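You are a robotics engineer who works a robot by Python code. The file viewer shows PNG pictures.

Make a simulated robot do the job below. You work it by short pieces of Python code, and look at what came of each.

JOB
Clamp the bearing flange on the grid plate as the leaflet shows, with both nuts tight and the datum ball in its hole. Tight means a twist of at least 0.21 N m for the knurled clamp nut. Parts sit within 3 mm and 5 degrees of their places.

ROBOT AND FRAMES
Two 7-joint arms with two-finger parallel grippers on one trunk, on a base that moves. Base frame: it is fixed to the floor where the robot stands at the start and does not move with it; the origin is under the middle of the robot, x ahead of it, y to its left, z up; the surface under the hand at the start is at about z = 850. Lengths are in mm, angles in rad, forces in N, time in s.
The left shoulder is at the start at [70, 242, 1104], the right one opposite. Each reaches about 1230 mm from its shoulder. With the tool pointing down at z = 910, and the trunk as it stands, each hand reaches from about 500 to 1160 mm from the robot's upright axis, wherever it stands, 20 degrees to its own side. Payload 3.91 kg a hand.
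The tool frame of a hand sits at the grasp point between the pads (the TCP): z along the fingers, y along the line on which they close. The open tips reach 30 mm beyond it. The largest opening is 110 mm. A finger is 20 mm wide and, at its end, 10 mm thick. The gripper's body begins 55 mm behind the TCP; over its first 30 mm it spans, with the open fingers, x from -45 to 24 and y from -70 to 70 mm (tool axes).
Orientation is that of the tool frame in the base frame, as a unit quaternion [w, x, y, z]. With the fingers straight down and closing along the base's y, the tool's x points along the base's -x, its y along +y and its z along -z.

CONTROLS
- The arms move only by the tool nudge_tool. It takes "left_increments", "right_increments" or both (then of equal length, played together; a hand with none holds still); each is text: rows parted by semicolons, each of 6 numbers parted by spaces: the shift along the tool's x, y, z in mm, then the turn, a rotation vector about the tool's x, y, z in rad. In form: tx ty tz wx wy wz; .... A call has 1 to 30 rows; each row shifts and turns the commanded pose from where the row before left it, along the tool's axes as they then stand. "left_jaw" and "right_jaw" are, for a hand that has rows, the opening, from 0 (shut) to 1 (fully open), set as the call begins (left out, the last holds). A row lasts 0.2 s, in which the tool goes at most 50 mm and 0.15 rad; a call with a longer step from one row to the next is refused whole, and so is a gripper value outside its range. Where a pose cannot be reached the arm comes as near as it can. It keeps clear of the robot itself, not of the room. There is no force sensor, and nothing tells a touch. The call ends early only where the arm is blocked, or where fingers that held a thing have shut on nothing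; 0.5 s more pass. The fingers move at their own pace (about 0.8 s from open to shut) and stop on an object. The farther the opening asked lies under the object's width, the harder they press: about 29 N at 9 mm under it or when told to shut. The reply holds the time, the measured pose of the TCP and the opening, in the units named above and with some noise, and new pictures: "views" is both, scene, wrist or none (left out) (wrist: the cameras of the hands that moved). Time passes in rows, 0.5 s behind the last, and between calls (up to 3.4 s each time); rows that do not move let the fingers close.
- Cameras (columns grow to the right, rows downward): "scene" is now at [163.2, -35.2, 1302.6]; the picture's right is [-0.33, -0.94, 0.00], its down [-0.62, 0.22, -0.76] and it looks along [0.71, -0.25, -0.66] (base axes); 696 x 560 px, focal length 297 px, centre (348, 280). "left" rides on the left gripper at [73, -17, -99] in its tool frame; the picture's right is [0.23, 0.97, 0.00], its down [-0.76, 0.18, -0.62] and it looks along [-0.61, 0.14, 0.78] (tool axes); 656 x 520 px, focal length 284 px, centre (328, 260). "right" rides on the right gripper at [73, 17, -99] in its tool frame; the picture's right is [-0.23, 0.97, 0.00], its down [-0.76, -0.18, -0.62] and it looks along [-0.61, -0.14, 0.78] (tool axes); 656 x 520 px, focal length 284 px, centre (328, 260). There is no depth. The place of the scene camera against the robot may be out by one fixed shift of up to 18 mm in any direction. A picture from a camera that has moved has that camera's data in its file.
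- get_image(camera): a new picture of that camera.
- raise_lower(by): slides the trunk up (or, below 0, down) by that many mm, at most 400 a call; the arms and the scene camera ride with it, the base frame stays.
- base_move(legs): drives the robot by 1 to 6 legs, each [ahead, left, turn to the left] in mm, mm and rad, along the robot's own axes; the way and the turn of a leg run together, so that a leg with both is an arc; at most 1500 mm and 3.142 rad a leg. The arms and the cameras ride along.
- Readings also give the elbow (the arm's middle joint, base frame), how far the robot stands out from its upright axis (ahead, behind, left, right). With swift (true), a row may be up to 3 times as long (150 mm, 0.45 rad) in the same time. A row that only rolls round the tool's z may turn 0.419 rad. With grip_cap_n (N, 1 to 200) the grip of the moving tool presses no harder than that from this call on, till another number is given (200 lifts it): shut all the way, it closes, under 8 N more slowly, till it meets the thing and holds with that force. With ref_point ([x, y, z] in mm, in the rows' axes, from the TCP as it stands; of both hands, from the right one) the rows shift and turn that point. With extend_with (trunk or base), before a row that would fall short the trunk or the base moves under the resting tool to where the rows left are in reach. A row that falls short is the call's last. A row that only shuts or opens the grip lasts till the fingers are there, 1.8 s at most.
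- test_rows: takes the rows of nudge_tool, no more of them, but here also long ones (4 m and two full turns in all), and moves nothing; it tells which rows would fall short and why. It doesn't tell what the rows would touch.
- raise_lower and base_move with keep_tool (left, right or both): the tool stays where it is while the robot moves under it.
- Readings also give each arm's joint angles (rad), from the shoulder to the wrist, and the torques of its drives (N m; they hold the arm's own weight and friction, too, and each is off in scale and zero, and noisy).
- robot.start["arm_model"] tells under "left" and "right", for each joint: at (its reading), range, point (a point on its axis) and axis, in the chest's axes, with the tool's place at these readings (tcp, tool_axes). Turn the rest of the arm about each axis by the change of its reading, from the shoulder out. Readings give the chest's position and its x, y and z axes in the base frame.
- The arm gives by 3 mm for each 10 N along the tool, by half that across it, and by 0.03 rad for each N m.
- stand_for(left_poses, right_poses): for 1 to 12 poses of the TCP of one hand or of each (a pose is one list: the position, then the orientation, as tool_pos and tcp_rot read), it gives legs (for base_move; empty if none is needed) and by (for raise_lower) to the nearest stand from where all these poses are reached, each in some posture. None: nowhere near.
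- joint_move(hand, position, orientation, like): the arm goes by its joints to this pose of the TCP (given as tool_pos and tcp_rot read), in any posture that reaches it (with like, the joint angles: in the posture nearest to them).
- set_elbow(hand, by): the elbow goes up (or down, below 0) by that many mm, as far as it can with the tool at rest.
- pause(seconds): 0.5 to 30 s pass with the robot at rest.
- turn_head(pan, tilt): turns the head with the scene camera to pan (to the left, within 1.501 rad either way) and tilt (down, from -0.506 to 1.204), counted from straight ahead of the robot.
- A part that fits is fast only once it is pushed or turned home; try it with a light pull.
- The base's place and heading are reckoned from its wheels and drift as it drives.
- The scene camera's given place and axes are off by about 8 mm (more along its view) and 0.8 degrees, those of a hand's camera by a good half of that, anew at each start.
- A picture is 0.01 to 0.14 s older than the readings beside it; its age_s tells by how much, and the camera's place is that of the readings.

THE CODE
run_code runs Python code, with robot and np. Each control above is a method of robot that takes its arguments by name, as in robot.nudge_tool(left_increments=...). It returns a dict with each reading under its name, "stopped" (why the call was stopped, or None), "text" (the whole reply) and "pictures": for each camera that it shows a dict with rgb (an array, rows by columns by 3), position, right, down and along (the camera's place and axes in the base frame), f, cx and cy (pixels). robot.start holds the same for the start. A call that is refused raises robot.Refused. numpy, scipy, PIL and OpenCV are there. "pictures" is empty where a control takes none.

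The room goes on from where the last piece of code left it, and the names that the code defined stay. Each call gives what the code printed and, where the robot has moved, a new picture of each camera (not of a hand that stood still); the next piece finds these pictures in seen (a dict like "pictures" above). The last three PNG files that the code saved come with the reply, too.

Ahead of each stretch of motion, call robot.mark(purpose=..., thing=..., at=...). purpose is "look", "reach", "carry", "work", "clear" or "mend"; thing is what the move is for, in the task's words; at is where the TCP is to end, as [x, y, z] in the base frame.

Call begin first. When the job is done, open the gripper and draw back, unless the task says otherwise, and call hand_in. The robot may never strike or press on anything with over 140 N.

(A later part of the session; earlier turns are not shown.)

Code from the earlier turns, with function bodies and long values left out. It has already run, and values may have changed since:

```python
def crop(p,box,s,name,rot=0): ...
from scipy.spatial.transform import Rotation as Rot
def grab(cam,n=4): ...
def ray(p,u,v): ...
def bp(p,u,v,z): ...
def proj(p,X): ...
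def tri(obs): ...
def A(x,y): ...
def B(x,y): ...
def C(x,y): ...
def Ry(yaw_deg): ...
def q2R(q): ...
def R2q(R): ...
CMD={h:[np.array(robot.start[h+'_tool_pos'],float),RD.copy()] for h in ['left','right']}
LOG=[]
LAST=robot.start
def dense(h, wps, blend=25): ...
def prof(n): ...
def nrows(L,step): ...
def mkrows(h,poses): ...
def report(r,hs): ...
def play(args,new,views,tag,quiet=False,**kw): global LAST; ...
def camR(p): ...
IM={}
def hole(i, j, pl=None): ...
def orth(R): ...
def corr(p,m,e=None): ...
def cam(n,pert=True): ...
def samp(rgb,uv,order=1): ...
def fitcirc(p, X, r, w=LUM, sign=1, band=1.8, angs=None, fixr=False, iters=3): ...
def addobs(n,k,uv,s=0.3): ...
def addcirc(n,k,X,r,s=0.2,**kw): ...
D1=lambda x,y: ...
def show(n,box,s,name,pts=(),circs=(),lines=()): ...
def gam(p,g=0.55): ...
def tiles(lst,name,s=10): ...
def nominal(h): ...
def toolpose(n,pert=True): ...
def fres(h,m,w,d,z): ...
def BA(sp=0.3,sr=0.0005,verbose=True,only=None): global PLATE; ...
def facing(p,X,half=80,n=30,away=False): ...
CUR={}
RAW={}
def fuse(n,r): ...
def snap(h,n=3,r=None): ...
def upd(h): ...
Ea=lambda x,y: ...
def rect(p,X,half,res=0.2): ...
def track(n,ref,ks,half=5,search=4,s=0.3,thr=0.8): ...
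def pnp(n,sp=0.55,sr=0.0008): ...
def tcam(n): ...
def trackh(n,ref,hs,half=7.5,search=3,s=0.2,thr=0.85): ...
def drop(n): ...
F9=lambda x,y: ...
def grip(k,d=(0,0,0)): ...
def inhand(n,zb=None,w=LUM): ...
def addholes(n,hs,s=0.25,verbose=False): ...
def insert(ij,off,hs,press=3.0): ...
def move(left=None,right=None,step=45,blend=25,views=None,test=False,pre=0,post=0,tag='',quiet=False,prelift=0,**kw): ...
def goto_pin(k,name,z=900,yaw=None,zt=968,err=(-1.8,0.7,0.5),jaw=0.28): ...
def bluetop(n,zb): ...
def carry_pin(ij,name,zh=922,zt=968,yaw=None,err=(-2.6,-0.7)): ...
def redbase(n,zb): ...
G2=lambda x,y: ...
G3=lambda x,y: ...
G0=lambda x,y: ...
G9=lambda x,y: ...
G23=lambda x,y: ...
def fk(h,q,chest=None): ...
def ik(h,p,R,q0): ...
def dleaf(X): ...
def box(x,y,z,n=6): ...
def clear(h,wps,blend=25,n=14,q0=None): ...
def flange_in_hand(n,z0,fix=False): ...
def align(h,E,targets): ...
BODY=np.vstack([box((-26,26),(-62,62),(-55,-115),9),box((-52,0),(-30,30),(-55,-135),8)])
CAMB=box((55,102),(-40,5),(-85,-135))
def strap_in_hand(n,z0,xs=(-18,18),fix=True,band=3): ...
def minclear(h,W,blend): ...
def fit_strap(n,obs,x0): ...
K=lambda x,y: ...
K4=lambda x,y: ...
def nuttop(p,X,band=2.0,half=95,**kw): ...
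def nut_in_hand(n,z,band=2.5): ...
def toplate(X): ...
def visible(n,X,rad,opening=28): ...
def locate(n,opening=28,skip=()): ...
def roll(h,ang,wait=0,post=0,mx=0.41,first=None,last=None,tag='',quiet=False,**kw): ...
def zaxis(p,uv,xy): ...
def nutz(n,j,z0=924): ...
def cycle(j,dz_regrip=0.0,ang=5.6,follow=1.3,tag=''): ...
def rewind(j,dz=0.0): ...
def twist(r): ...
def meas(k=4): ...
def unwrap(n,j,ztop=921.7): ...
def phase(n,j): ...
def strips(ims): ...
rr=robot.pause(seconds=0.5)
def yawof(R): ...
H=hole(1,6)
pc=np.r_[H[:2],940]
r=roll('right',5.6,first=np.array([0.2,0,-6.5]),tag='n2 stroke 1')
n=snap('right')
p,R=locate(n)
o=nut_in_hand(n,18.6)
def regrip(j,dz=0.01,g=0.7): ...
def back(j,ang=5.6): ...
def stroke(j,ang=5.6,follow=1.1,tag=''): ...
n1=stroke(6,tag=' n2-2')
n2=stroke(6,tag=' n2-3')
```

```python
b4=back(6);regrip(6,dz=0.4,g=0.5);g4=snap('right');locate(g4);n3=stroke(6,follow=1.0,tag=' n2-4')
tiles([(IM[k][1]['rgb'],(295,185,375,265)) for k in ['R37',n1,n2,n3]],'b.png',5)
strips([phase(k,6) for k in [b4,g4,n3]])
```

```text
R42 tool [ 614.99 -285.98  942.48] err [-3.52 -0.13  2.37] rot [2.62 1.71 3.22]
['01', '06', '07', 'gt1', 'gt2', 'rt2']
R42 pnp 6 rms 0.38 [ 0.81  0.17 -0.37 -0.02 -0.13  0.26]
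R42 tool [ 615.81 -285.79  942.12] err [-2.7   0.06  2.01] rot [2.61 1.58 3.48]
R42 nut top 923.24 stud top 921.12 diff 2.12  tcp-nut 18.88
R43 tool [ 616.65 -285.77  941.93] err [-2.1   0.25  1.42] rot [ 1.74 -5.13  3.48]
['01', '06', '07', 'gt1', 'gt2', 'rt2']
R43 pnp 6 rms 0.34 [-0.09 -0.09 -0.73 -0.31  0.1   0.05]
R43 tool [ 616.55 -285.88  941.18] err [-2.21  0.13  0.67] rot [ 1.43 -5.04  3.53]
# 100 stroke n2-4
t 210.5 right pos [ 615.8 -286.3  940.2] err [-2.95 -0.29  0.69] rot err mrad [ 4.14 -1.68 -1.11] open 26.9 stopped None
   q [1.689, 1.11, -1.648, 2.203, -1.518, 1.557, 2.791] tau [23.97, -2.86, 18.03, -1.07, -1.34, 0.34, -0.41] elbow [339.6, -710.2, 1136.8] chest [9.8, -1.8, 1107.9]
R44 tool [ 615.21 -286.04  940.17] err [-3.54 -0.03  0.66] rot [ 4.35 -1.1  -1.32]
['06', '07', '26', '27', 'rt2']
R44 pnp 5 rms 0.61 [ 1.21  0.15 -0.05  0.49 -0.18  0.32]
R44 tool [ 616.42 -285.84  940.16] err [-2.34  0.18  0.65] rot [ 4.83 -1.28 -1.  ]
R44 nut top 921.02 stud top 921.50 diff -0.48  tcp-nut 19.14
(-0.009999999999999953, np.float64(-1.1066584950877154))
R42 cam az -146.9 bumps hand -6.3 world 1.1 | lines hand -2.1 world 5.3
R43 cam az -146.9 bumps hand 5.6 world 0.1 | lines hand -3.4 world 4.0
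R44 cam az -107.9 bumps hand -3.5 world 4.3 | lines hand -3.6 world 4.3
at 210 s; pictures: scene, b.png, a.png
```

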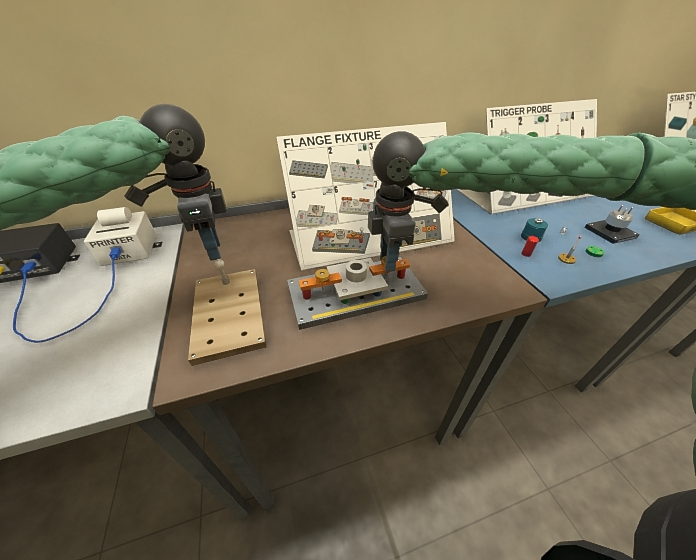

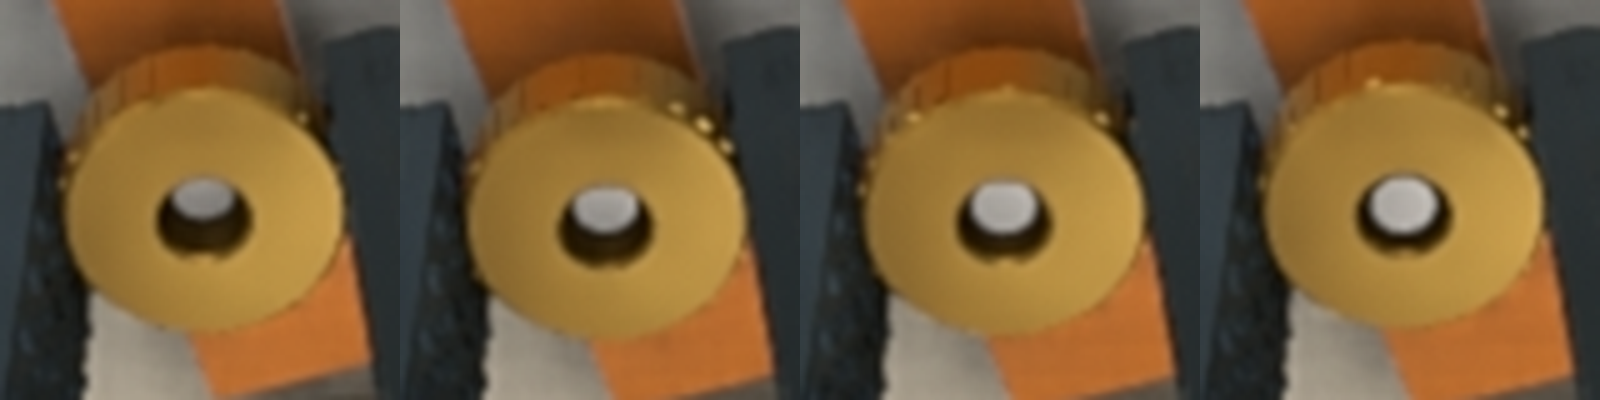

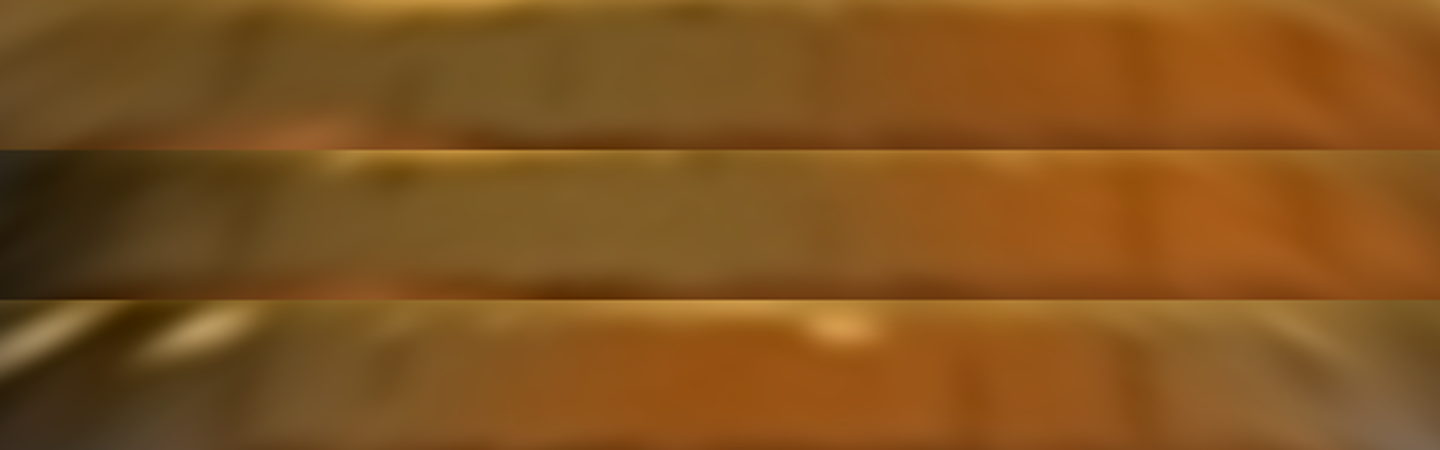

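```python
b5=back(6);regrip(6,dz=0.3,g=0.5);g5=snap('right');locate(g5)
robot.mark(purpose='work',thing='second knurled clamp nut: tighten it',at=[616,-286,940])
r=roll('right',4.152,first=np.array([0,0,-0.5]),tag='n2 stroke 5');print('twist',twist(r))
n4=snap('right');locate(n4);nutz(n4,6,922)
tiles([(IM[k][1]['rgb'],(295,185,375,265)) for k in [n3,g5,n4,'R31']],'b.png',5)
strips([phase(k,6) for k in [b5,g5,n4]])
```

```text
R45 tool [ 616.26 -285.78  941.04] err [-2.5   0.23  1.53] rot [1.76 1.44 4.71]
['01', '06', '07', 'gt1', 'gt2', 'rt2']
R45 pnp 6 rms 0.38 [-0.26 -0.22  0.27 -0.09  0.11  0.68]
R45 tool [ 615.96 -285.96  941.3 ] err [-2.79  0.05  1.79] rot [1.67 1.54 5.39]
R45 nut top 922.16 stud top 921.21 diff 0.95  tcp-nut 19.14
R46 tool [ 616.58 -285.76  940.96] err [-2.35  0.33  1.15] rot [3.44 2.62 4.7 ]
['01', '06', '07', 'gt1', 'gt2', 'rt2']
R46 pnp 6 rms 0.38 [-0.08 -0.43 -0.07 -0.15  0.04  0.46]
R46 tool [ 616.48 -286.17  940.88] err [-2.45 -0.08  1.07] rot [3.28 2.66 5.17]
# 103 n2 stroke 5
t 218.3 right pos [ 616.  -287.2  941. ] err [-2.92 -1.11  1.69] rot err mrad [ 4.47  3.47 -2.85] open 26.7 stopped None
   q [1.677, 1.11, -1.634, 2.203, -1.518, 1.566, 1.346] tau [23.09, -2.49, 18.52, -1.16, -1.31, 0.12, -0.27] elbow [344.5, -711.9, 1133.5] chest [11.1, -0.9, 1106.9]
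twist (0.13, np.float64(-2.8457367013036876))
R47 tool [ 615.7  -287.54  940.43] err [-3.23 -1.45  1.12] rot [ 3.95  3.56 -4.48]
['21', '26', 'gt2', 'bore', 'rt2', 'th4']
R47 pnp 6 rms 0.69 [ 0.26  1.48 -0.36 -0.34 -0.12  1.55]
R47 tool [ 615.92 -286.2   940.06] err [-3.01 -0.11  0.75] rot [ 3.61  3.44 -2.93]
R47 nut top 921.75 stud top 921.56 diff 0.19  tcp-nut 18.31
R45 cam az -146.7 bumps hand -3.8 world 3.7 | lines hand -2.0 world 5.5
R46 cam az -146.2 bumps hand -2.6 world 5.5 | lines hand -4.1 world 3.9
R47 cam az -25.2 bumps hand 1.1 world 1.6 | lines hand 0.6 world 1.1
at 218 s; pictures: scene, right, b.png, a.png
```

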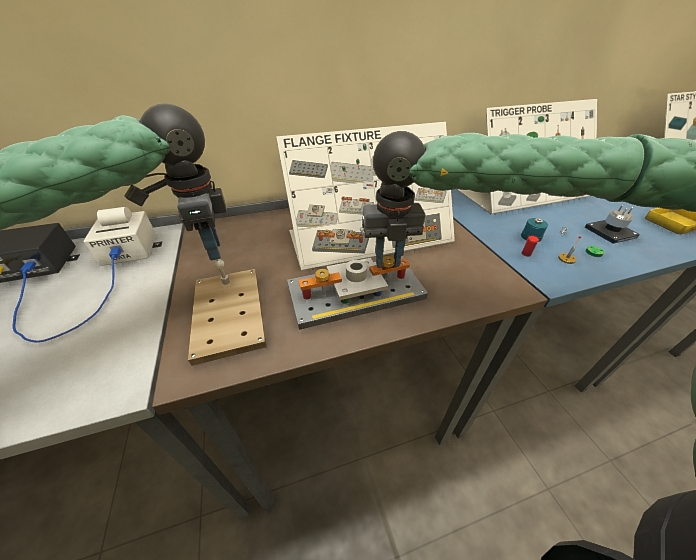

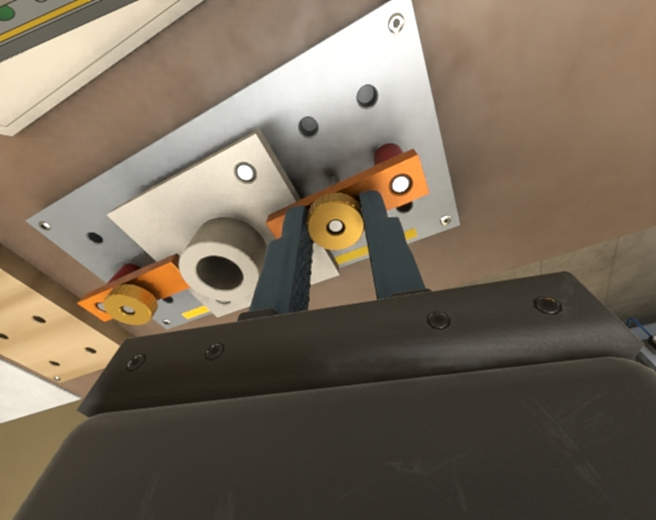

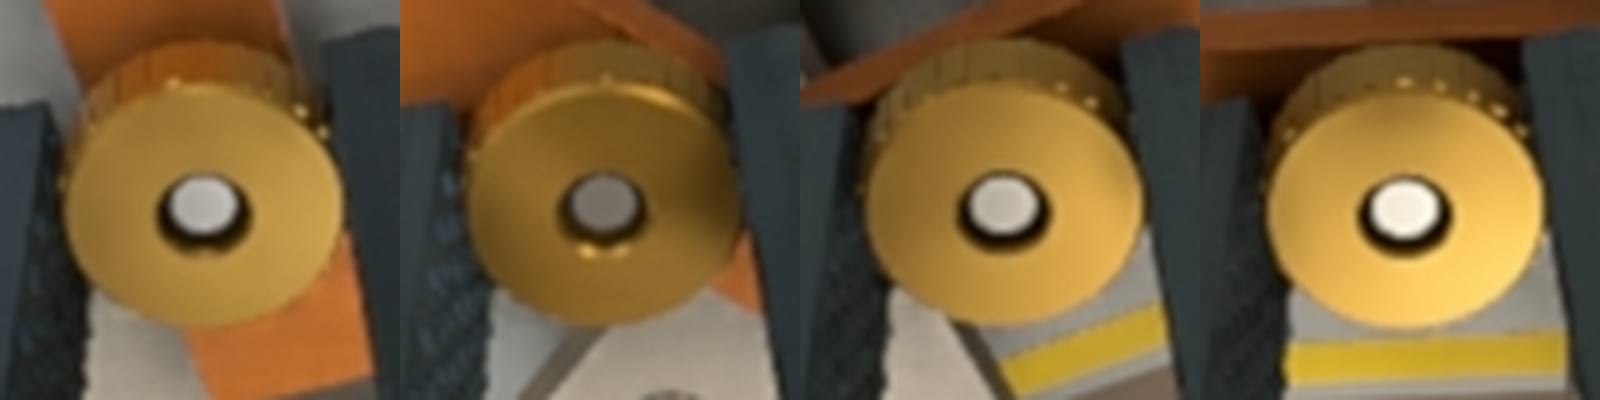

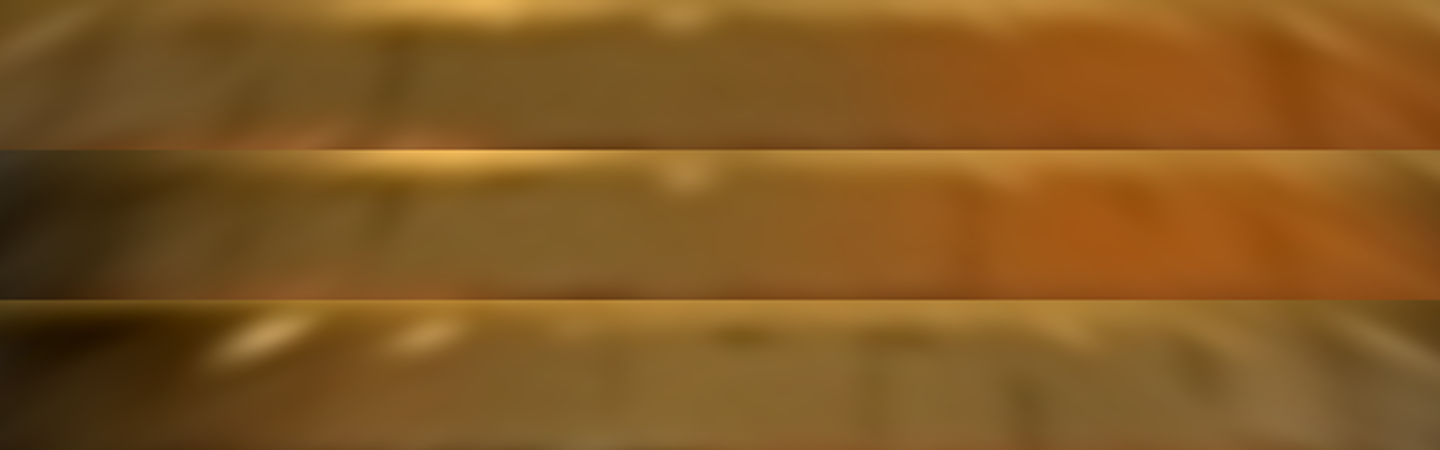

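```python
r=roll('right',0.337,tag='n2 tighten');print('twist',twist(r))
tt=[robot.get_image(camera='right') for _ in range(4)]
print([ (round(x['t'],2),np.round(twist(x),2)) for x in tt if 'right_joint torques' in x])
n5=snap('right');locate(n5);nutz(n5,6,922)
tiles([(IM[k][1]['rgb'],(295,185,375,265)) for k in [n4,n5,'R31']],'b.png',6)
strips([phase(k,6) for k in [n4,n5]])
```

```text
# 104 n2 tighten
t 219.0 right pos [ 616.3 -287.3  941.1] err [-2.62 -1.21  1.79] rot err mrad [ 1.33 -2.49  0.35] open 26.9 stopped None
   q [1.688, 1.11, -1.646, 2.204, -1.522, 1.559, 1.681] tau [22.51, -2.56, 17.27, -1.05, -1.03, 0.35, -0.36] elbow [345.2, -709.8, 1138.4] chest [11.1, -1.0, 1107.4]
twist (0.040000000000000036, np.float64(0.34821595567476527))
[]
R48 tool [ 615.97 -287.08  940.43] err [-2.96 -1.    1.12] rot [ 2.14 -2.16  0.13]
['21', '26', 'gt2', 'rt2']
R48 pnp 4 rms 0.67 [ 0.37  0.76 -0.37  0.56 -0.01  0.86]
R48 tool [ 616.29 -286.31  940.1 ] err [-2.63 -0.22  0.79] rot [ 2.7  -2.16  0.99]
R48 nut top 921.48 stud top 921.38 diff 0.11  tcp-nut 18.61
R47 cam az -25.2 bumps hand 1.1 world 1.6 | lines hand 0.6 world 1.1
R48 cam az -44.4 bumps hand -5.8 world 1.2 | lines hand -3.5 world 3.5
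at 219 s; pictures: scene, right, b.png, a.png
```

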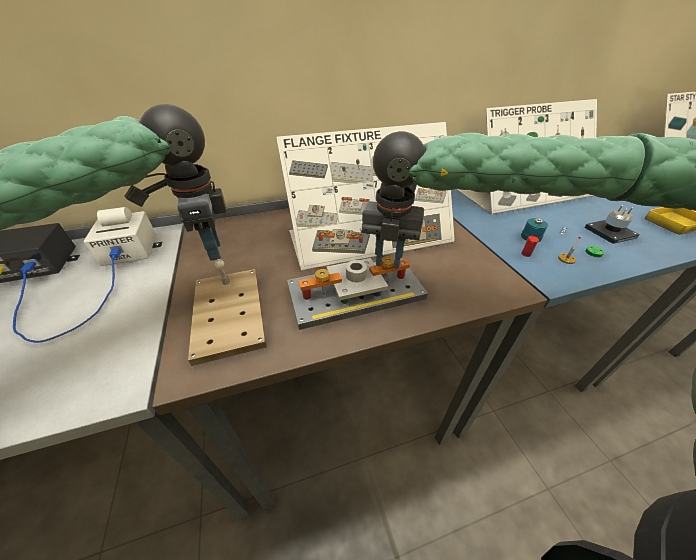

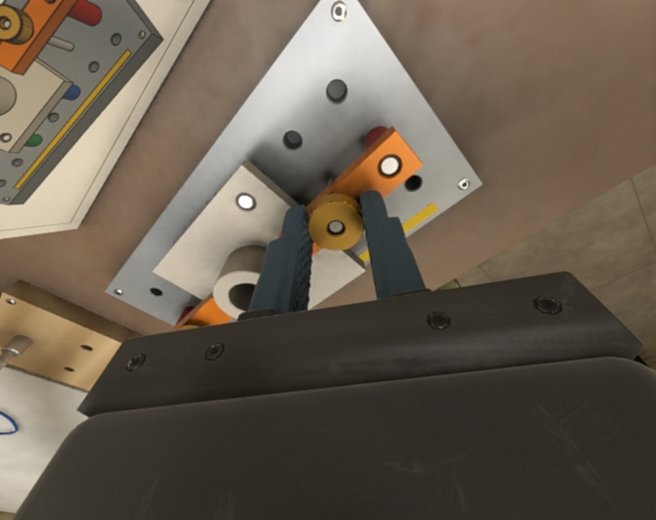

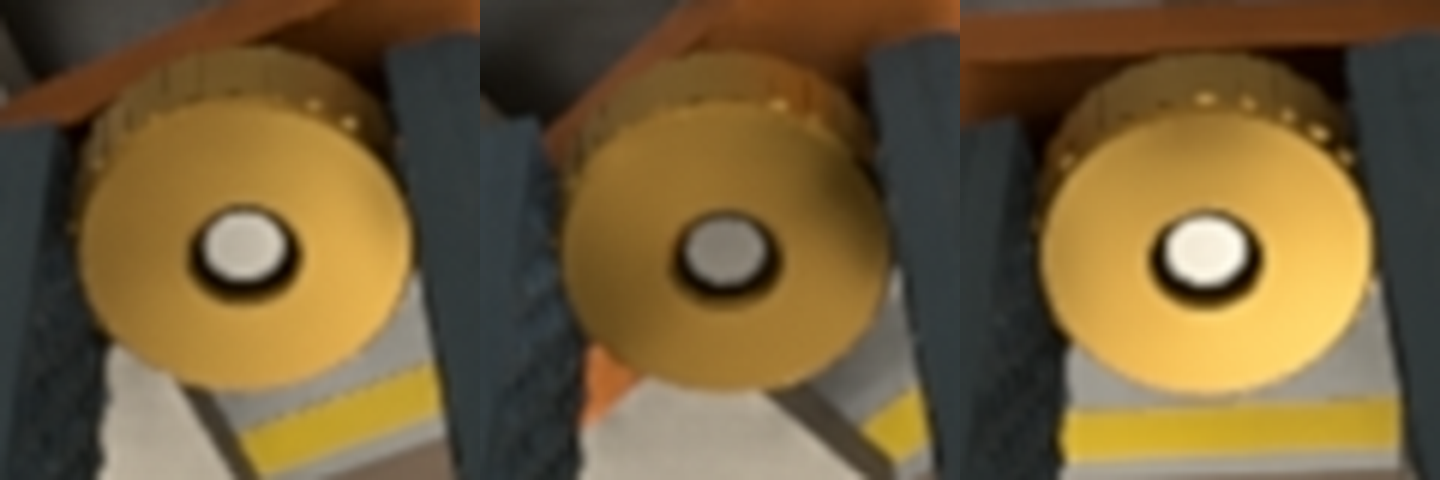

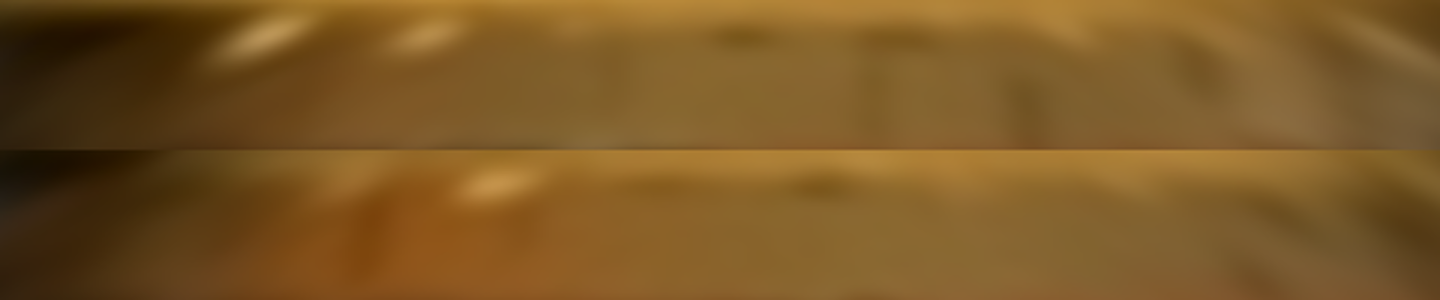

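```python
for i,l in enumerate(LOG):
    if i>=53:
        r_=l['r'];e=1000*Rot.from_matrix(q2R(r_['right_tcp_rot'])@l['cmd']['right'][1].T).as_rotvec()
        print(i,'%-14s'%l['tag'],'t %.1f'%r_['t'],'yaw %.1f'%yawof(l['cmd']['right'][1]),'open',r_['right_opening'],'q7 %.3f'%r_['right_joint angles'][6],'tau7 %.2f'%(r_['right_joint torques'][6]+0.4),'err',e,'dz %.1f'%(r_['right_tool_pos'][2]-l['cmd']['right'][0][2]))
print(tt[0].keys());print(tt[0]['text'])
```

```text
53 nut1 over stud t 113.2 yaw 57.2 open 27.2 q7 -2.805 tau7 0.04 err [0.8  2.71 0.29] dz 2.9
54 nut1 on stud   t 114.9 yaw 57.2 open 27.2 q7 -2.803 tau7 0.21 err [-1.91  3.51  0.29] dz 2.0
55 nut1 lower     t 115.4 yaw 57.2 open 27.2 q7 -2.805 tau7 -0.15 err [0.   0.   0.29] dz 1.8
56 nut1 lower     t 115.8 yaw 57.2 open 27.2 q7 -2.805 tau7 0.07 err [0.   0.   0.29] dz 4.8
57 stroke 1       t 119.4 yaw 96.4 open 27.2 q7 2.786 tau7 0.00 err [5.49 3.14 2.24] dz 2.7
58 back 1         t 123.5 yaw 57.2 open 39.2 q7 -2.812 tau7 0.03 err [4.31 4.63 7.48] dz 1.3
59 regrip         t 124.6 yaw 57.2 open 27.2 q7 -2.800 tau7 0.02 err [ 1.91 -3.51  0.29] dz 0.7
60 stroke 2       t 128.2 yaw 96.4 open 27.1 q7 2.787 tau7 -0.02 err [1.33 1.49 2.24] dz 1.1
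61 back 3         t 132.5 yaw 57.2 open 38.1 q7 -2.810 tau7 0.01 err [4.31 4.63 4.76] dz 1.7
62 regrip 3       t 133.7 yaw 57.2 open 26.8 q7 -2.800 tau7 0.02 err [ 1.91 -3.51  0.29] dz 2.2
63 stroke 3       t 137.3 yaw 96.4 open 26.8 q7 2.794 tau7 0.16 err [ 2.82  0.16 -3.4 ] dz 1.5
64 back 4         t 141.4 yaw 57.2 open 38.0 q7 -2.801 tau7 -0.12 err [0.8  2.71 0.29] dz 1.5
65 regrip 4       t 142.6 yaw 57.2 open 27.1 q7 -2.803 tau7 0.15 err [1.76 0.96 0.29] dz 2.1
66 stroke 4       t 146.3 yaw 96.4 open 27.0 q7 2.793 tau7 0.06 err [ 1.49 -1.33 -3.4 ] dz -0.2
67 back           t 150.6 yaw 57.2 open 37.8 q7 -2.803 tau7 -0.03 err [ 0.96 -1.76  0.29] dz 2.0
68 regrip         t 152.1 yaw 57.2 open 27.2 q7 -2.805 tau7 0.25 err [2.55 3.67 0.29] dz 1.9
69 stroke 5       t 153.9 yaw -23.0 open 27.2 q7 -1.400 tau7 -0.11 err [-1.96  0.4  -1.19] dz 2.2
70 stroke 5       t 155.2 yaw -80.3 open 27.2 q7 -0.400 tau7 0.06 err [-1.77  4.11 -2.37] dz 1.7
71 stroke 5       t 156.7 yaw -137.6 open 27.1 q7 0.592 tau7 0.36 err [0.42 4.45 0.8 ] dz 0.4
72 tighten        t 159.7 yaw -154.8 open 27.1 q7 0.888 tau7 0.09 err [3.9  0.87 5.65] dz 0.2
73 tighten        t 160.3 yaw -163.4 open 27.0 q7 1.040 tau7 0.28 err [3.96 0.58 4.96] dz 1.1
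74 tighten        t 160.9 yaw -172.0 open 26.9 q7 1.189 tau7 0.24 err [ 2.42 -5.85  8.02] dz 1.3
75 tighten        t 161.5 yaw -174.3 open 27.0 q7 1.229 tau7 0.14 err [ 0.1  -2.    7.85] dz 1.3
76 tighten        t 162.0 yaw -176.6 open 27.1 q7 1.265 tau7 -0.14 err [-2.   -0.06  9.89] dz 1.3
77 tighten        t 162.4 yaw -178.8 open 27.1 q7 1.307 tau7 0.08 err [-2.   -0.02  9.85] dz 1.2
78 tighten        t 163.1 yaw 178.9 open 27.1 q7 1.346 tau7 0.10 err [-1.96  4.02  3.85] dz 1.2
79 tighten        t 163.5 yaw 176.6 open 27.1 q7 1.388 tau7 -0.02 err [-1.82  6.05  5.86] dz 1.1
80 tighten        t 163.9 yaw 174.3 open 26.6 q7 1.433 tau7 0.05 err [-0.2  -3.99  3.83] dz 1.1
81 pull nut1      t 164.6 yaw 174.3 open 26.6 q7 1.442 tau7 -0.17 err [-2.1  -1.9  -2.17] dz -3.5
82 back           t 167.0 yaw -134.2 open 38.7 q7 0.531 tau7 -0.02 err [1.84 0.78 3.59] dz 0.4
83 regrip         t 167.9 yaw -134.2 open 26.7 q7 0.531 tau7 0.16 err [1.84 0.78 5.43] dz 0.8
84 tighten        t 168.7 yaw -153.6 open 27.1 q7 0.871 tau7 0.26 err [ 4.35 -1.04  6.04] dz 0.5
85 tighten        t 169.3 yaw -173.1 open 27.1 q7 1.208 tau7 0.12 err [ 2.24 -3.87  9.92] dz 0.7
86 to nut2        t 175.5 yaw 11.0 open 46.0 q7 -2.782 tau7 0.11 err [-0.38  3.98  4.36] dz -1.0
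87 down to nut2   t 176.6 yaw 11.0 open 42.0 q7 -2.775 tau7 0.10 err [-1.8  -2.18  4.36] dz 2.1
88 grip nut2      t 177.9 yaw 11.0 open 26.8 q7 -2.777 tau7 0.04 err [-1.99 -0.19  2.37] dz 1.5
89 nut2 over stud t 180.5 yaw 43.5 open 26.8 q7 -2.810 tau7 -0.02 err [0.   0.   2.05] dz 1.8
90 nut2 on stud   t 181.6 yaw 43.5 open 26.8 q7 -2.808 tau7 -0.23 err [-1.12 -2.6   2.05] dz 1.7
91 n2 stroke 1    t 185.2 yaw 82.6 open 26.8 q7 2.786 tau7 -0.31 err [ 1.14 -4.32  7.36] dz 2.2
92 back n2-2      t 189.3 yaw 43.5 open 38.7 q7 -2.813 tau7 -0.04 err [2.98 3.34 3.91] dz 1.4
93 regrip         t 190.0 yaw 43.5 open 26.9 q7 -2.812 tau7 0.24 err [ 1.48 -3.72  3.91] dz 1.6
94 stroke n2-2    t 193.6 yaw 82.6 open 26.7 q7 2.793 tau7 -0.03 err [-4.51 -3.96  0.21] dz 0.8
95 back           t 197.5 yaw 43.5 open 38.8 q7 -2.812 tau7 0.14 err [2.98 3.34 3.91] dz 0.6
96 regrip         t 198.5 yaw 43.5 open 26.8 q7 -2.812 tau7 -0.01 err [4.83 4.08 3.91] dz 0.1
97 stroke n2-3    t 202.2 yaw 82.6 open 26.8 q7 2.796 tau7 -0.12 err [-1.5  -1.32 -2.61] dz 1.4
98 back           t 206.0 yaw 43.5 open 39.1 q7 -2.812 tau7 0.05 err [1.86 0.74 3.91] dz 2.5
99 regrip         t 206.8 yaw 43.5 open 26.9 q7 -2.808 tau7 0.08 err [ 2.22 -5.57  3.91] dz 1.5
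100 stroke n2-4    t 210.5 yaw 82.6 open 26.9 q7 2.791 tau7 -0.01 err [ 4.14 -1.68 -1.11] dz 0.7
101 back           t 214.6 yaw 43.5 open 38.7 q7 -2.813 tau7 -0.07 err [1.12 2.6  3.91] dz 1.3
102 regrip         t 215.4 yaw 43.5 open 26.6 q7 -2.815 tau7 -0.05 err [2.98 3.34 3.91] dz 0.9
103 n2 stroke 5    t 218.3 yaw 165.6 open 26.7 q7 1.346 tau7 0.13 err [ 4.47  3.47 -2.85] dz 1.7
104 n2 tighten     t 219.0 yaw 146.3 open 26.9 q7 1.681 tau7 0.04 err [ 1.33 -2.49  0.35] dz 1.8
dict_keys(['stopped', 'text', 'taken', 'pictures'])
taken
at 219 s; pictures: none, as the robot has not moved
```

```python
def depth(n,j):
    p=cam(n);H=hole(1,j)
    X=np.r_[H[:2],922.0]
    o=fitcirc(p,X,4.5,w=np.array([1.,0.5,-1.2]),sign=1,band=1.6);o=fitcirc(p,o[0],o[1],w=np.array([1.,0.5,-1.2]),sign=1,band=0.8)
    S=np.r_[H[:2],920.8];s=fitcirc(p,S,3.1,w=np.array([0,0,1.]),sign=-1,band=1.2);s=fitcirc(p,s[0],s[1],w=np.array([0,0,1.]),sign=-1,band=0.7)
    zs=zaxis(p,proj(p,s[0]),o[0][:2])
    print(n,'bore r %.2f rms %.2f | stud r %.2f rms %.2f | depth %.2f'%(o[1],o[2],s[1],s[2],922-zs))
for m in ['R16','R17','R18','R19','R20','R21','R22','R23','R28','R29','R30','R31']:
    try: depth(m,2)
    except Exception as e: print(m,e)
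print()
for m in ['R41','R42','R43','R44','R45','R46','R47','R48']: depth(m,6)
for m in ['R16','R17','R18','R19','R20','R21','R22','R23','R28','R29','R30','R31']: print(m,'%.0f'%yawof(toolpose(m)[1]),end='; ')
for i in (80,81): print(LOG[i]['r']['right_joint torques'])
```

```text
R16 bore r 4.65 rms 0.22 | stud r 3.28 rms 0.06 | depth 1.49
R17 bore r 4.33 rms 0.08 | stud r 3.17 rms 0.07 | depth 1.01
R18 bore r 4.31 rms 0.07 | stud r 3.19 rms 0.06 | depth 0.85
R19 bore r 4.18 rms 0.08 | stud r 3.06 rms 0.14 | depth 0.65
R20 bore r 4.20 rms 0.08 | stud r 3.02 rms 0.15 | depth 0.73
R21 bore r 4.58 rms 0.14 | stud r 3.27 rms 0.07 | depth 1.04
R22 bore r 4.57 rms 0.07 | stud r 3.29 rms 0.06 | depth 0.98
R23 bore r 4.58 rms 0.08 | stud r 3.30 rms 0.07 | depth 0.99
R28 bore r 4.62 rms 0.15 | stud r 3.24 rms 0.07 | depth 1.28
R29 bore r 4.66 rms 0.15 | stud r 3.27 rms 0.07 | depth 1.18
R30 bore r 4.60 rms 0.08 | stud r 3.29 rms 0.08 | depth 1.04
R31 bore r 4.65 rms 0.11 | stud r 3.31 rms 0.07 | depth 1.13

R41 bore r 4.78 rms 0.26 | stud r 3.11 rms 0.08 | depth 2.40
R42 bore r 4.40 rms 0.07 | stud r 3.03 rms 0.11 | depth 2.07
R43 bore r 4.43 rms 0.08 | stud r 3.04 rms 0.08 | depth 2.10
R44 bore r 4.70 rms 0.15 | stud r 3.21 rms 0.01 | depth 1.63
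R45 bore r 4.38 rms 0.07 | stud r 3.12 rms 0.07 | depth 1.12
R46 bore r 4.35 rms 0.08 | stud r 3.13 rms 0.07 | depth 1.04
R47 bore r 4.62 rms 0.17 | stud r 3.27 rms 0.07 | depth 1.25
R48 bore r 4.26 rms 0.08 | stud r 3.19 rms 0.07 | depth 0.47
R16 96; R17 57; R18 57; R19 -23; R20 -80; R21 -138; R22 -154; R23 -163; R28 -134; R29 -134; R30 -153; R31 -173; [28.03, -5.98, 18.62, -0.31, -0.76, -0.92, -0.35]
[38.14, -4.49, 24.99, 2.76, -0.54, -0.62, -0.57]
at 219 s; pictures: none, as the robot has not moved
```

```python
for m in ['R24','R25','R26','R27','R28','R29']:
    p,R=toolpose(m);print(m,p,'%.0f'%yawof(R))
    try: nut_in_hand(m,19.0); depth(m,2)
    except Exception as e: print(e)
tiles([(IM[k][1]['rgb'],(275,165,395,285)) for k in ['R25','R26','R27']],'a.png',4)
print(robot.start['text'][:3000])
```

```text
R24 [ 622.43 -141.93  941.02] -172
nut hole (array([-1.08, -0.13, 19.  ]), np.float64(4.759182716268083), np.float64(0.15131051688658692), np.float64(1.0)) rim [-0.66  0.05 19.  ] 0.07946727267270903
R24 bore r 4.62 rms 0.14 | stud r 3.30 rms 0.07 | depth 1.07
R25 [ 621.72 -142.24  940.66] 175
nut hole (array([-0.57, -0.09, 19.  ]), np.float64(4.764851869837717), np.float64(0.13129407260210701), np.float64(1.0)) rim [-0.03 -0.01 19.  ] 0.09163856389287695
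R25 bore r 4.64 rms 0.12 | stud r 3.26 rms 0.08 | depth 1.18
R26 [ 621.59 -142.06  942.3 ] 174
nut hole (array([ 0.58,  0.06, 19.  ]), np.float64(4.692987936717252), np.float64(0.1434403124901289), np.float64(1.0)) rim [ 1.27  0.22 19.  ] 0.07742465324996362
R26 bore r 4.58 rms 0.14 | stud r 3.27 rms 0.07 | depth 1.04
R27 [ 621.48 -142.11  942.62] 174
nut hole (array([ 0.78,  0.1 , 19.  ]), np.float64(4.687841944372105), np.float64(0.14352676264888653), np.float64(1.0)) rim [ 1.55  0.28 19.  ] 0.08478632991116575
R27 bore r 4.58 rms 0.15 | stud r 3.28 rms 0.07 | depth 1.02
R28 [ 622.3  -142.14  939.86] -134
nut hole (array([-1.31, -0.74, 19.  ]), np.float64(4.775887276989905), np.float64(0.15494879740892653), np.float64(1.0)) rim [-0.92 -0.61 19.  ] 0.14771110213647587
R28 bore r 4.62 rms 0.15 | stud r 3.24 rms 0.07 | depth 1.28
R29 [ 622.04 -141.65  940.39] -134
nut hole (array([-1.09, -0.2 , 19.  ]), np.float64(4.790065526142932), np.float64(0.09186801315719806), np.float64(1.0)) rim [-0.71 -0.01 19.  ] 0.1491848358200918
R29 bore r 4.66 rms 0.15 | stud r 3.27 rms 0.07 | depth 1.18
t: 0.0
left_tool_pos: [789.7, 343.9, 1122.1]
left_tcp_rot: [-0.001, 0.0, 1.0, -0.001]
left_opening: 110.0
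left_joint angles: [1.522, 0.887, -1.086, 1.691, 1.588, -2.014, 0.799]
left_joint torques: [43.99, 0.23, 15.86, -0.57, -0.16, -0.24, -0.03]
left_elbow: [438.5, 640.1, 1105.9]
right_tool_pos: [746.6, -280.8, 1205.5]
right_tcp_rot: [0.0, 0.0, 1.0, 0.0]
right_opening: 110.2
right_joint angles: [1.738, 0.85, -1.218, 1.742, -1.372, 2.012, -2.185]
right_joint torques: [33.74, -4.14, 17.65, -0.93, -1.05, -0.4, -0.35]
right_elbow: [446.1, -625.4, 1179.9]
trunk travel left (down, up): [-549.0, 391.0]
robot x, y, heading: [0.2, 5.8, 0.003]
stands out: [857.0, 270.0, 738.0, 720.0]
chest position: [10.3, -0.9, 1104.0]
chest axes: [[1.0, 0.0, -0.0099], [0.0, 1.0, -0.0003], [0.0099, 0.0003, 1.0]]
head pan, tilt: [-0.34, 0.705]
at 219 s; pictures: a.png
```

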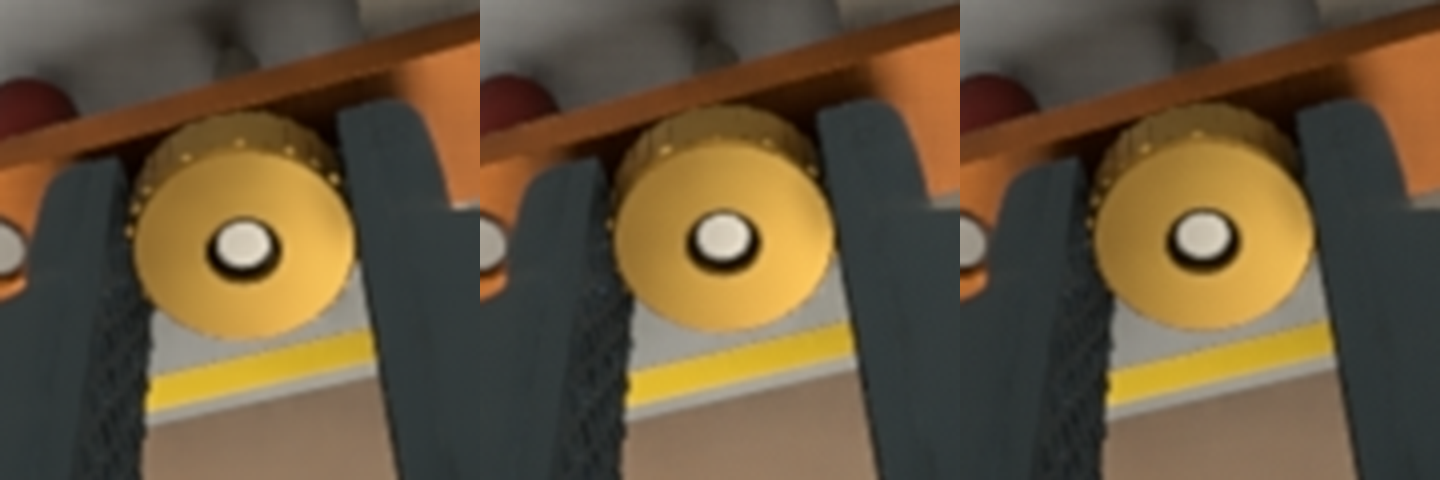

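```python
import linecache
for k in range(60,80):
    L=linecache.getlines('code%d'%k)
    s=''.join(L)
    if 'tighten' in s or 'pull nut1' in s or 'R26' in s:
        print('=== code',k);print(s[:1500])
for m in ['R25','R26','R27']: print(m,{k:v for k,v in RAW[m].items() if k not in('rgb','right','down','along')})
for i in list(range(54,58))+list(range(69,86)):
    r_=LOG[i]['r'];print(i,r_['t'],'dz %.1f'%(r_['right_tool_pos'][2]-LOG[i]['cmd']['right'][0][2]),r_['right_joint torques'])
```

```text
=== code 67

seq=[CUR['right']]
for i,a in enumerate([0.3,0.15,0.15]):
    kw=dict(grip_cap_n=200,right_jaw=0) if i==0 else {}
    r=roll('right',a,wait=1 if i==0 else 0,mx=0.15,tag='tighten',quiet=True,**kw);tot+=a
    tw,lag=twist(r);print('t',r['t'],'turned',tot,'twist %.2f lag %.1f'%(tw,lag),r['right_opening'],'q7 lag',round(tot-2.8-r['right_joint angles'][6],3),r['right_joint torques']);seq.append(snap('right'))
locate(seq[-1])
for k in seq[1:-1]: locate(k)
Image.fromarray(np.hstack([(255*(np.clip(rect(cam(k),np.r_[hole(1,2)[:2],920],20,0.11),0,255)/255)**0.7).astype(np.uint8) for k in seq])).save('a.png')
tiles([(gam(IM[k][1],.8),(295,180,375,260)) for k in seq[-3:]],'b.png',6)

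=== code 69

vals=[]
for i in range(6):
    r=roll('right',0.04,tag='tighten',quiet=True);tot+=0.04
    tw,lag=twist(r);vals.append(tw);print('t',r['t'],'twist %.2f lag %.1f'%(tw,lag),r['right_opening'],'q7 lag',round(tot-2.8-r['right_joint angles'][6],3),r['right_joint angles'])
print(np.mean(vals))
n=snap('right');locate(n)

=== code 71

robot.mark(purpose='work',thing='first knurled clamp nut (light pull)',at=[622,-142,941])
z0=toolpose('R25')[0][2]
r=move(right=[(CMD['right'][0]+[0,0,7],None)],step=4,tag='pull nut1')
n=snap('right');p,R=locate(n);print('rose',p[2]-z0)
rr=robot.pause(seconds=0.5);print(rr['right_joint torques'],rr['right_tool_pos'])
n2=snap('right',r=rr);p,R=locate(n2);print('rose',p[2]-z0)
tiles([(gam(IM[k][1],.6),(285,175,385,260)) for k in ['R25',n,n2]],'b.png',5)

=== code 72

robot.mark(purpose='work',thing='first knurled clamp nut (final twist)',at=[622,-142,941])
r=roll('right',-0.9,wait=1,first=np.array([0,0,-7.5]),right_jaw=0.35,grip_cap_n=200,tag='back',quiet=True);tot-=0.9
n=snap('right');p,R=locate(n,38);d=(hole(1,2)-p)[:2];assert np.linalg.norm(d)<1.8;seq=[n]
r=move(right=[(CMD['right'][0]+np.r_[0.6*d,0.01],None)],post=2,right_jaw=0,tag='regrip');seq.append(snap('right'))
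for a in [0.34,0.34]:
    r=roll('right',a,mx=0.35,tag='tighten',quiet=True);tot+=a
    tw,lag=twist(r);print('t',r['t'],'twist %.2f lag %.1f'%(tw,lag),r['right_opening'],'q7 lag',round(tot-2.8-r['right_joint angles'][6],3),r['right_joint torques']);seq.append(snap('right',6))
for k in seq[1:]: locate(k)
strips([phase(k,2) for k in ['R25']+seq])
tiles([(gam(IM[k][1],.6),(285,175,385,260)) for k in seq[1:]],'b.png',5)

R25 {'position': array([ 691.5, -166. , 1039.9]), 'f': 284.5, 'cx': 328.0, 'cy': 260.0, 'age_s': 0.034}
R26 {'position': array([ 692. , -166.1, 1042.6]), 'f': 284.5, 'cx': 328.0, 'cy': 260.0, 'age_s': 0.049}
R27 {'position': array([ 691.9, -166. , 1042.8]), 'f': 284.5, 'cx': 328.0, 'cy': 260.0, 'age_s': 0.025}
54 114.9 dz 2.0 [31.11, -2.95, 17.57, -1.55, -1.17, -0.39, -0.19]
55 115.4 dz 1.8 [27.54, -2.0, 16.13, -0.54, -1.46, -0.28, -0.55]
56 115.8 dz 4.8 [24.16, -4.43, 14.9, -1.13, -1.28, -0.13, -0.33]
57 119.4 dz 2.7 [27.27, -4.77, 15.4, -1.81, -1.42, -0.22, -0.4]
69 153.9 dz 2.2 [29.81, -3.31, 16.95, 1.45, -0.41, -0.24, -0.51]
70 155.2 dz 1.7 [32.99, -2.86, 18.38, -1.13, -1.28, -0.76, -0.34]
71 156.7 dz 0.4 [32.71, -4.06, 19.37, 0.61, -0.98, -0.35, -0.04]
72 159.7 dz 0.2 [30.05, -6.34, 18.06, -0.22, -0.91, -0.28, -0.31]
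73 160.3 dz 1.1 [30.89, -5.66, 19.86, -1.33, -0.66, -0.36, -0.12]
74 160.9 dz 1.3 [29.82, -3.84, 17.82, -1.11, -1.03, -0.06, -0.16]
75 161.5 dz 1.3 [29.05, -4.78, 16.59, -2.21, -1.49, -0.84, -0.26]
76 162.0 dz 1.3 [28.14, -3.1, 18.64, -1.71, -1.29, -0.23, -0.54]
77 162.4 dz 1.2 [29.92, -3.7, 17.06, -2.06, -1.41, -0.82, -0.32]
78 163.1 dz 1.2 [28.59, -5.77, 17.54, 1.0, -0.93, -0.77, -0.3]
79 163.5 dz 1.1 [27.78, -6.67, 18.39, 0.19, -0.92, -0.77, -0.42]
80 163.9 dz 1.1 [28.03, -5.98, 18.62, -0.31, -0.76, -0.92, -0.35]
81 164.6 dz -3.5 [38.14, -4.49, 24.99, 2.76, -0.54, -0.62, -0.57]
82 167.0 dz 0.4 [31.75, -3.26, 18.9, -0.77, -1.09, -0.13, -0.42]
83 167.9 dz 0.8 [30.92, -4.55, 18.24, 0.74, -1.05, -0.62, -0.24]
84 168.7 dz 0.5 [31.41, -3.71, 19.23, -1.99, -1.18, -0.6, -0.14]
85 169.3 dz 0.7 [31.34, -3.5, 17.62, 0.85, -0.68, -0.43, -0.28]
at 219 s; pictures: none, as the robot has not moved
```

```python
for i,l in enumerate(LOG[:50]):
    r_=l['r'];print(i,'%-16s'%l['tag'],r_['t'],'cmd z %.1f'%l['cmd']['left'][0][2],'dz %.1f'%(r_['left_tool_pos'][2]-l['cmd']['left'][0][2]),'open',r_['left_opening'],r_['left_joint torques'])
fr=[l['r']['right_joint torques'][6] for l in LOG[:54]];print(np.mean(fr),np.std(fr),len(fr))
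```

```text
0 start            0.0 cmd z 1122.1 dz 0.0 open 110.0 [43.99, 0.23, 15.86, -0.57, -0.16, -0.24, -0.03]
1 way to green1    3.1 cmd z 1040.0 dz 2.0 open 36.3 [43.67, -0.94, 15.33, -4.41, -0.12, -0.38, 0.19]
2 above green1     6.9 cmd z 940.0 dz 1.9 open 36.3 [43.84, 0.11, 15.54, -0.49, -0.23, -0.12, 0.0]
3 down green1      7.9 cmd z 898.1 dz 0.6 open 31.2 [44.26, 0.81, 16.14, -0.05, -0.24, -0.25, 0.0]
4 grip green1      9.1 cmd z 898.6 dz 0.6 open 16.8 [44.82, 0.88, 17.0, 0.36, -0.27, -0.18, 0.1]
5 over 0,3         11.8 cmd z 924.0 dz 0.7 open 16.8 [47.6, -0.02, 17.56, -0.94, -0.27, -0.11, 0.11]
6 insert green1    13.1 cmd z 897.2 dz 2.9 open 16.8 [44.67, -0.02, 14.88, 0.91, 0.28, -0.73, 0.11]
7 press            13.6 cmd z 893.0 dz 7.1 open 16.8 [39.69, -0.6, 9.94, -1.32, -0.29, -0.5, -0.05]
8 pull             14.5 cmd z 901.2 dz -0.4 open 16.8 [48.15, 1.12, 17.86, 1.1, 0.05, -0.54, 0.11]
9 seat             14.9 cmd z 897.5 dz 2.2 open 16.8 [46.04, -0.76, 16.67, 1.3, 0.45, -1.0, 0.2]
10 to gL            18.8 cmd z 899.4 dz 0.2 open 30.7 [42.51, 1.59, 16.3, 0.26, -0.21, -0.29, 0.2]
11 grip gL          19.8 cmd z 899.4 dz 1.4 open 16.2 [42.05, 1.57, 16.52, -0.25, -0.14, -0.29, 0.06]
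12 over (2, 5)      23.4 cmd z 922.0 dz 1.0 open 16.2 [49.74, 0.09, 17.13, -0.99, -0.21, -0.25, 0.04]
13 insert (2, 5)    24.9 cmd z 896.7 dz 3.5 open 16.2 [44.28, 0.28, 12.78, -0.59, -0.33, -0.52, 0.08]
14 to blueR         28.4 cmd z 899.5 dz 0.8 open 30.8 [41.61, 0.43, 15.21, 0.32, -0.11, -0.14, 0.05]
15 grip blueR       29.3 cmd z 899.5 dz 1.3 open 16.7 [43.62, -0.23, 16.1, -0.93, -0.18, -0.26, 0.13]
16 over (2, 3)      32.2 cmd z 922.0 dz 0.8 open 16.7 [50.35, -0.67, 18.31, -0.69, 0.02, -0.29, 0.29]
17 insert (2, 3)    33.5 cmd z 896.9 dz 3.3 open 16.7 [46.6, 0.02, 15.69, -0.95, -0.37, -0.67, 0.11]
18 to blueL         37.0 cmd z 899.6 dz -0.2 open 30.6 [39.51, -0.03, 15.67, 0.66, -0.23, -0.14, 0.2]
19 grip blueL       37.4 cmd z 899.6 dz -0.2 open 16.7 [40.72, 0.9, 15.26, -0.97, -0.15, -0.25, 0.05]
20 over (0, 5)      40.9 cmd z 922.0 dz 0.5 open 16.7 [47.78, -1.77, 17.94, 0.07, -0.04, -0.22, 0.09]
21 insert (0, 5)    42.2 cmd z 895.5 dz 4.5 open 16.7 [43.16, -0.28, 13.57, 2.68, 0.58, -0.81, 0.01]
22 to rRb           45.6 cmd z 903.6 dz -0.3 open 30.7 [47.61, 0.25, 16.59, 1.14, -0.14, -0.16, 0.22]
23 grip rR          46.3 cmd z 903.6 dz 1.0 open 16.6 [45.8, 0.86, 17.08, 0.79, -0.13, -0.26, 0.24]
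24 over (1, 1)      48.4 cmd z 926.0 dz 1.6 open 16.6 [48.77, 1.23, 16.3, -0.33, -0.15, -0.16, 0.02]
25 insert (1, 1)    49.9 cmd z 900.3 dz 3.4 open 16.6 [43.62, -0.89, 14.55, 1.11, 0.32, -0.49, 0.01]
26 to rLb           52.7 cmd z 904.2 dz 0.8 open 30.8 [46.13, 0.7, 16.07, 0.01, -0.1, -0.22, 0.2]
27 grip rL          53.7 cmd z 904.2 dz 1.4 open 16.5 [45.59, 1.31, 15.43, -0.77, -0.21, -0.3, 0.0]
28 over (1, 7)      57.8 cmd z 926.0 dz 0.6 open 16.5 [48.57, -0.49, 18.2, -0.52, -0.17, -0.13, 0.14]
29 insert (1, 7)    59.2 cmd z 901.6 dz 3.7 open 16.5 [45.56, -0.6, 14.05, -1.66, -0.59, -0.46, 0.21]
30 over flange      63.7 cmd z 935.0 dz 1.1 open 66.3 [58.37, 0.53, 16.7, -0.29, -0.07, -0.17, 0.1]
31 down flange      65.0 cmd z 892.1 dz 0.6 open 66.3 [57.43, -1.79, 15.51, 0.83, -0.22, -0.18, 0.03]
32 grip flange      66.0 cmd z 892.1 dz -0.6 open 43.6 [57.38, -0.96, 16.22, 0.38, -0.1, 0.07, 0.18]
33 flange over pins 70.7 cmd z 950.0 dz 1.6 open 43.6 [50.08, -0.79, 19.39, -0.77, -0.22, -0.14, 0.22]
34 flange down      72.4 cmd z 927.0 dz 3.3 open 43.6 [46.24, -2.36, 13.5, -0.02, -0.14, -0.04, 0.08]
35 over strap1      75.5 cmd z 908.0 dz 0.6 open 57.6 [50.89, -0.17, 18.2, 1.13, -0.34, -0.09, 0.16]
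36 down strap1      77.4 cmd z 881.3 dz 1.3 open 30.7 [51.02, 1.13, 17.82, 1.05, -0.15, -0.17, 0.01]
37 grip strap1      78.4 cmd z 881.3 dz 1.3 open 21.0 [50.83, -1.27, 17.64, -0.62, -0.15, -0.31, 0.23]
38 strap1 over stud 82.4 cmd z 961.0 dz -0.5 open 21.0 [49.83, -1.02, 18.23, -1.57, -0.15, -0.32, -0.06]
39 strap1 down      84.6 cmd z 926.3 dz 3.4 open 21.0 [44.66, -3.92, 14.62, 0.25, 0.39, 0.05, 0.1]
40 over strap2      89.8 cmd z 903.9 dz 1.1 open 36.0 [60.99, -1.01, 14.22, 1.38, -0.15, -0.08, 0.18]
41 down strap2      90.9 cmd z 881.6 dz 2.9 open 36.0 [61.54, -0.96, 13.71, 2.69, -0.18, 0.1, 0.02]
42 grip strap2      91.9 cmd z 881.6 dz 0.6 open 21.3 [60.05, -0.12, 14.26, 0.55, -0.06, -0.05, 0.1]
43 strap2 over stud 96.1 cmd z 961.0 dz 0.3 open 21.3 [47.82, -0.86, 17.55, 0.09, -0.11, 0.01, 0.2]
44 strap2 down      98.3 cmd z 926.8 dz 9.7 open 21.4 [36.44, -3.88, 7.42, -0.38, -0.39, 0.71, 0.12]
45 level strap2     99.8 cmd z 937.0 dz -0.3 open 21.1 [47.8, -3.56, 18.23, -0.72, -0.31, 1.11, 0.13]
46 strap2 down again 101.2 cmd z 927.5 dz 8.8 open 21.3 [38.56, 0.99, 9.04, -2.17, -0.43, -0.54, 0.0]
47 centre strap2    102.4 cmd z 938.5 dz -0.4 open 21.4 [47.84, 0.16, 16.88, 0.12, 0.0, -0.63, 0.15]
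48 past shoulder    103.0 cmd z 933.3 dz 1.0 open 21.4 [48.51, -0.11, 17.82, -0.21, -0.2, 0.1, 0.03]
49 seat strap2      103.9 cmd z 927.8 dz 0.8 open 21.4 [47.32, 0.3, 16.81, -0.38, -0.29, -0.01, 0.14]
-0.40351851851851844 0.0966313615108203 54
at 219 s; pictures: none, as the robot has not moved
```

```python
AM=robot.start['arm_model']
def Jv(h,r_):
    pts,tcp,R,ax=fk(h,r_[h+'_joint angles'],(np.array(r_['chest position']),np.array(r_['chest axes']).T));X=tcp+R@[0,0,22]
    return np.cross(ax,X-pts)/1000
def force(h,rs,base):
    d=np.mean([x[h+'_joint torques'] for x in rs],0)-np.mean([x[h+'_joint torques'] for x in base],0);J=Jv(h,rs[0])
    print('  lever z',J[:,2],'dtau',d,'F by j1 %.1f j3 %.1f'%(d[0]/J[0,2],d[2]/J[2,2]))
base=[LOG[i]['r'] for i in [53,54,58,61,64,67,82,83,59,62,65,68]]
print('pull');force('right',[LOG[81]['r']],base);force('right',[rr],base)
print('preload 3.3mm');force('right',[LOG[56]['r']],base)
print('strap 9 mm');force('left',[LOG[44]['r'],LOG[46]['r']],[LOG[i]['r'] for i in [43,45,47,48]])
print('pin 6.5 mm');force('left',[LOG[7]['r']],[LOG[i]['r'] for i in [5,8]])
# gravity torque against lever for both arms (scale comparison)
for h,idx in [('left',[2,3,5,10,12,14,16,18,20,22,24,26,28,30,31,35,36,38,40,43,47]),('right',[50,51,53,54,58,61,64,67,82,86,87,89,90,92,95,98,101])]:
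    for j in (0,2):
        A=[];b=[]
        for i in idx:
            r_=LOG[i]['r'];pts,tcp,R,ax=fk(h,r_[h+'_joint angles'],(np.array(r_['chest position']),np.array(r_['chest axes']).T))
            A.append([np.cross(ax[j],tcp-pts[j])[2]/1000,np.cross(ax[j],pts[3]-pts[j])[2]/1000]);b.append(r_[h+'_joint torques'][j])
        A=np.array(A);b=np.array(b)
        if j==2: A=A[:,:1]
        x=np.linalg.lstsq(A,b,rcond=None)[0];print(h,j+1,x,np.std(A@x-b))
```

```text
pull
  lever z [ 0.54  0.01  0.47 -0.05 -0.   -0.    0.  ] dtau [ 7.8  -1.26  6.65  3.02  0.56 -0.26 -0.23] F by j1 14.4 j3 14.2
  lever z [ 0.54  0.01  0.47 -0.05 -0.   -0.    0.  ] dtau [ 6.17 -1.66  6.16  0.62  0.6  -0.22  0.03] F by j1 11.4 j3 13.2
preload 3.3mm
  lever z [ 0.54  0.01  0.47 -0.04 -0.   -0.   -0.  ] dtau [-6.18 -1.2  -3.44 -0.87 -0.18  0.23  0.01] F by j1 -11.4 j3 -7.3
strap 9 mm
  lever z [ 0.55 -0.03  0.54  0.02 -0.    0.03  0.  ] dtau [-10.49  -0.35  -9.39  -1.09  -0.26  -0.06  -0.07] F by j1 -19.2 j3 -17.5
pin 6.5 mm
  lever z [ 0.51 -0.03  0.52  0.03 -0.   -0.   -0.  ] dtau [-8.19 -1.15 -7.77 -1.4  -0.18 -0.17 -0.16] F by j1 -16.1 j3 -15.1
left 1 [32.06 58.55] 0.6148014994119781
left 3 [33.18] 0.5316472897968799
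right 1 [15.71 55.77] 0.8646508030564017
right 3 [38.54] 0.8242321304628403
at 219 s; pictures: none, as the robot has not moved
```

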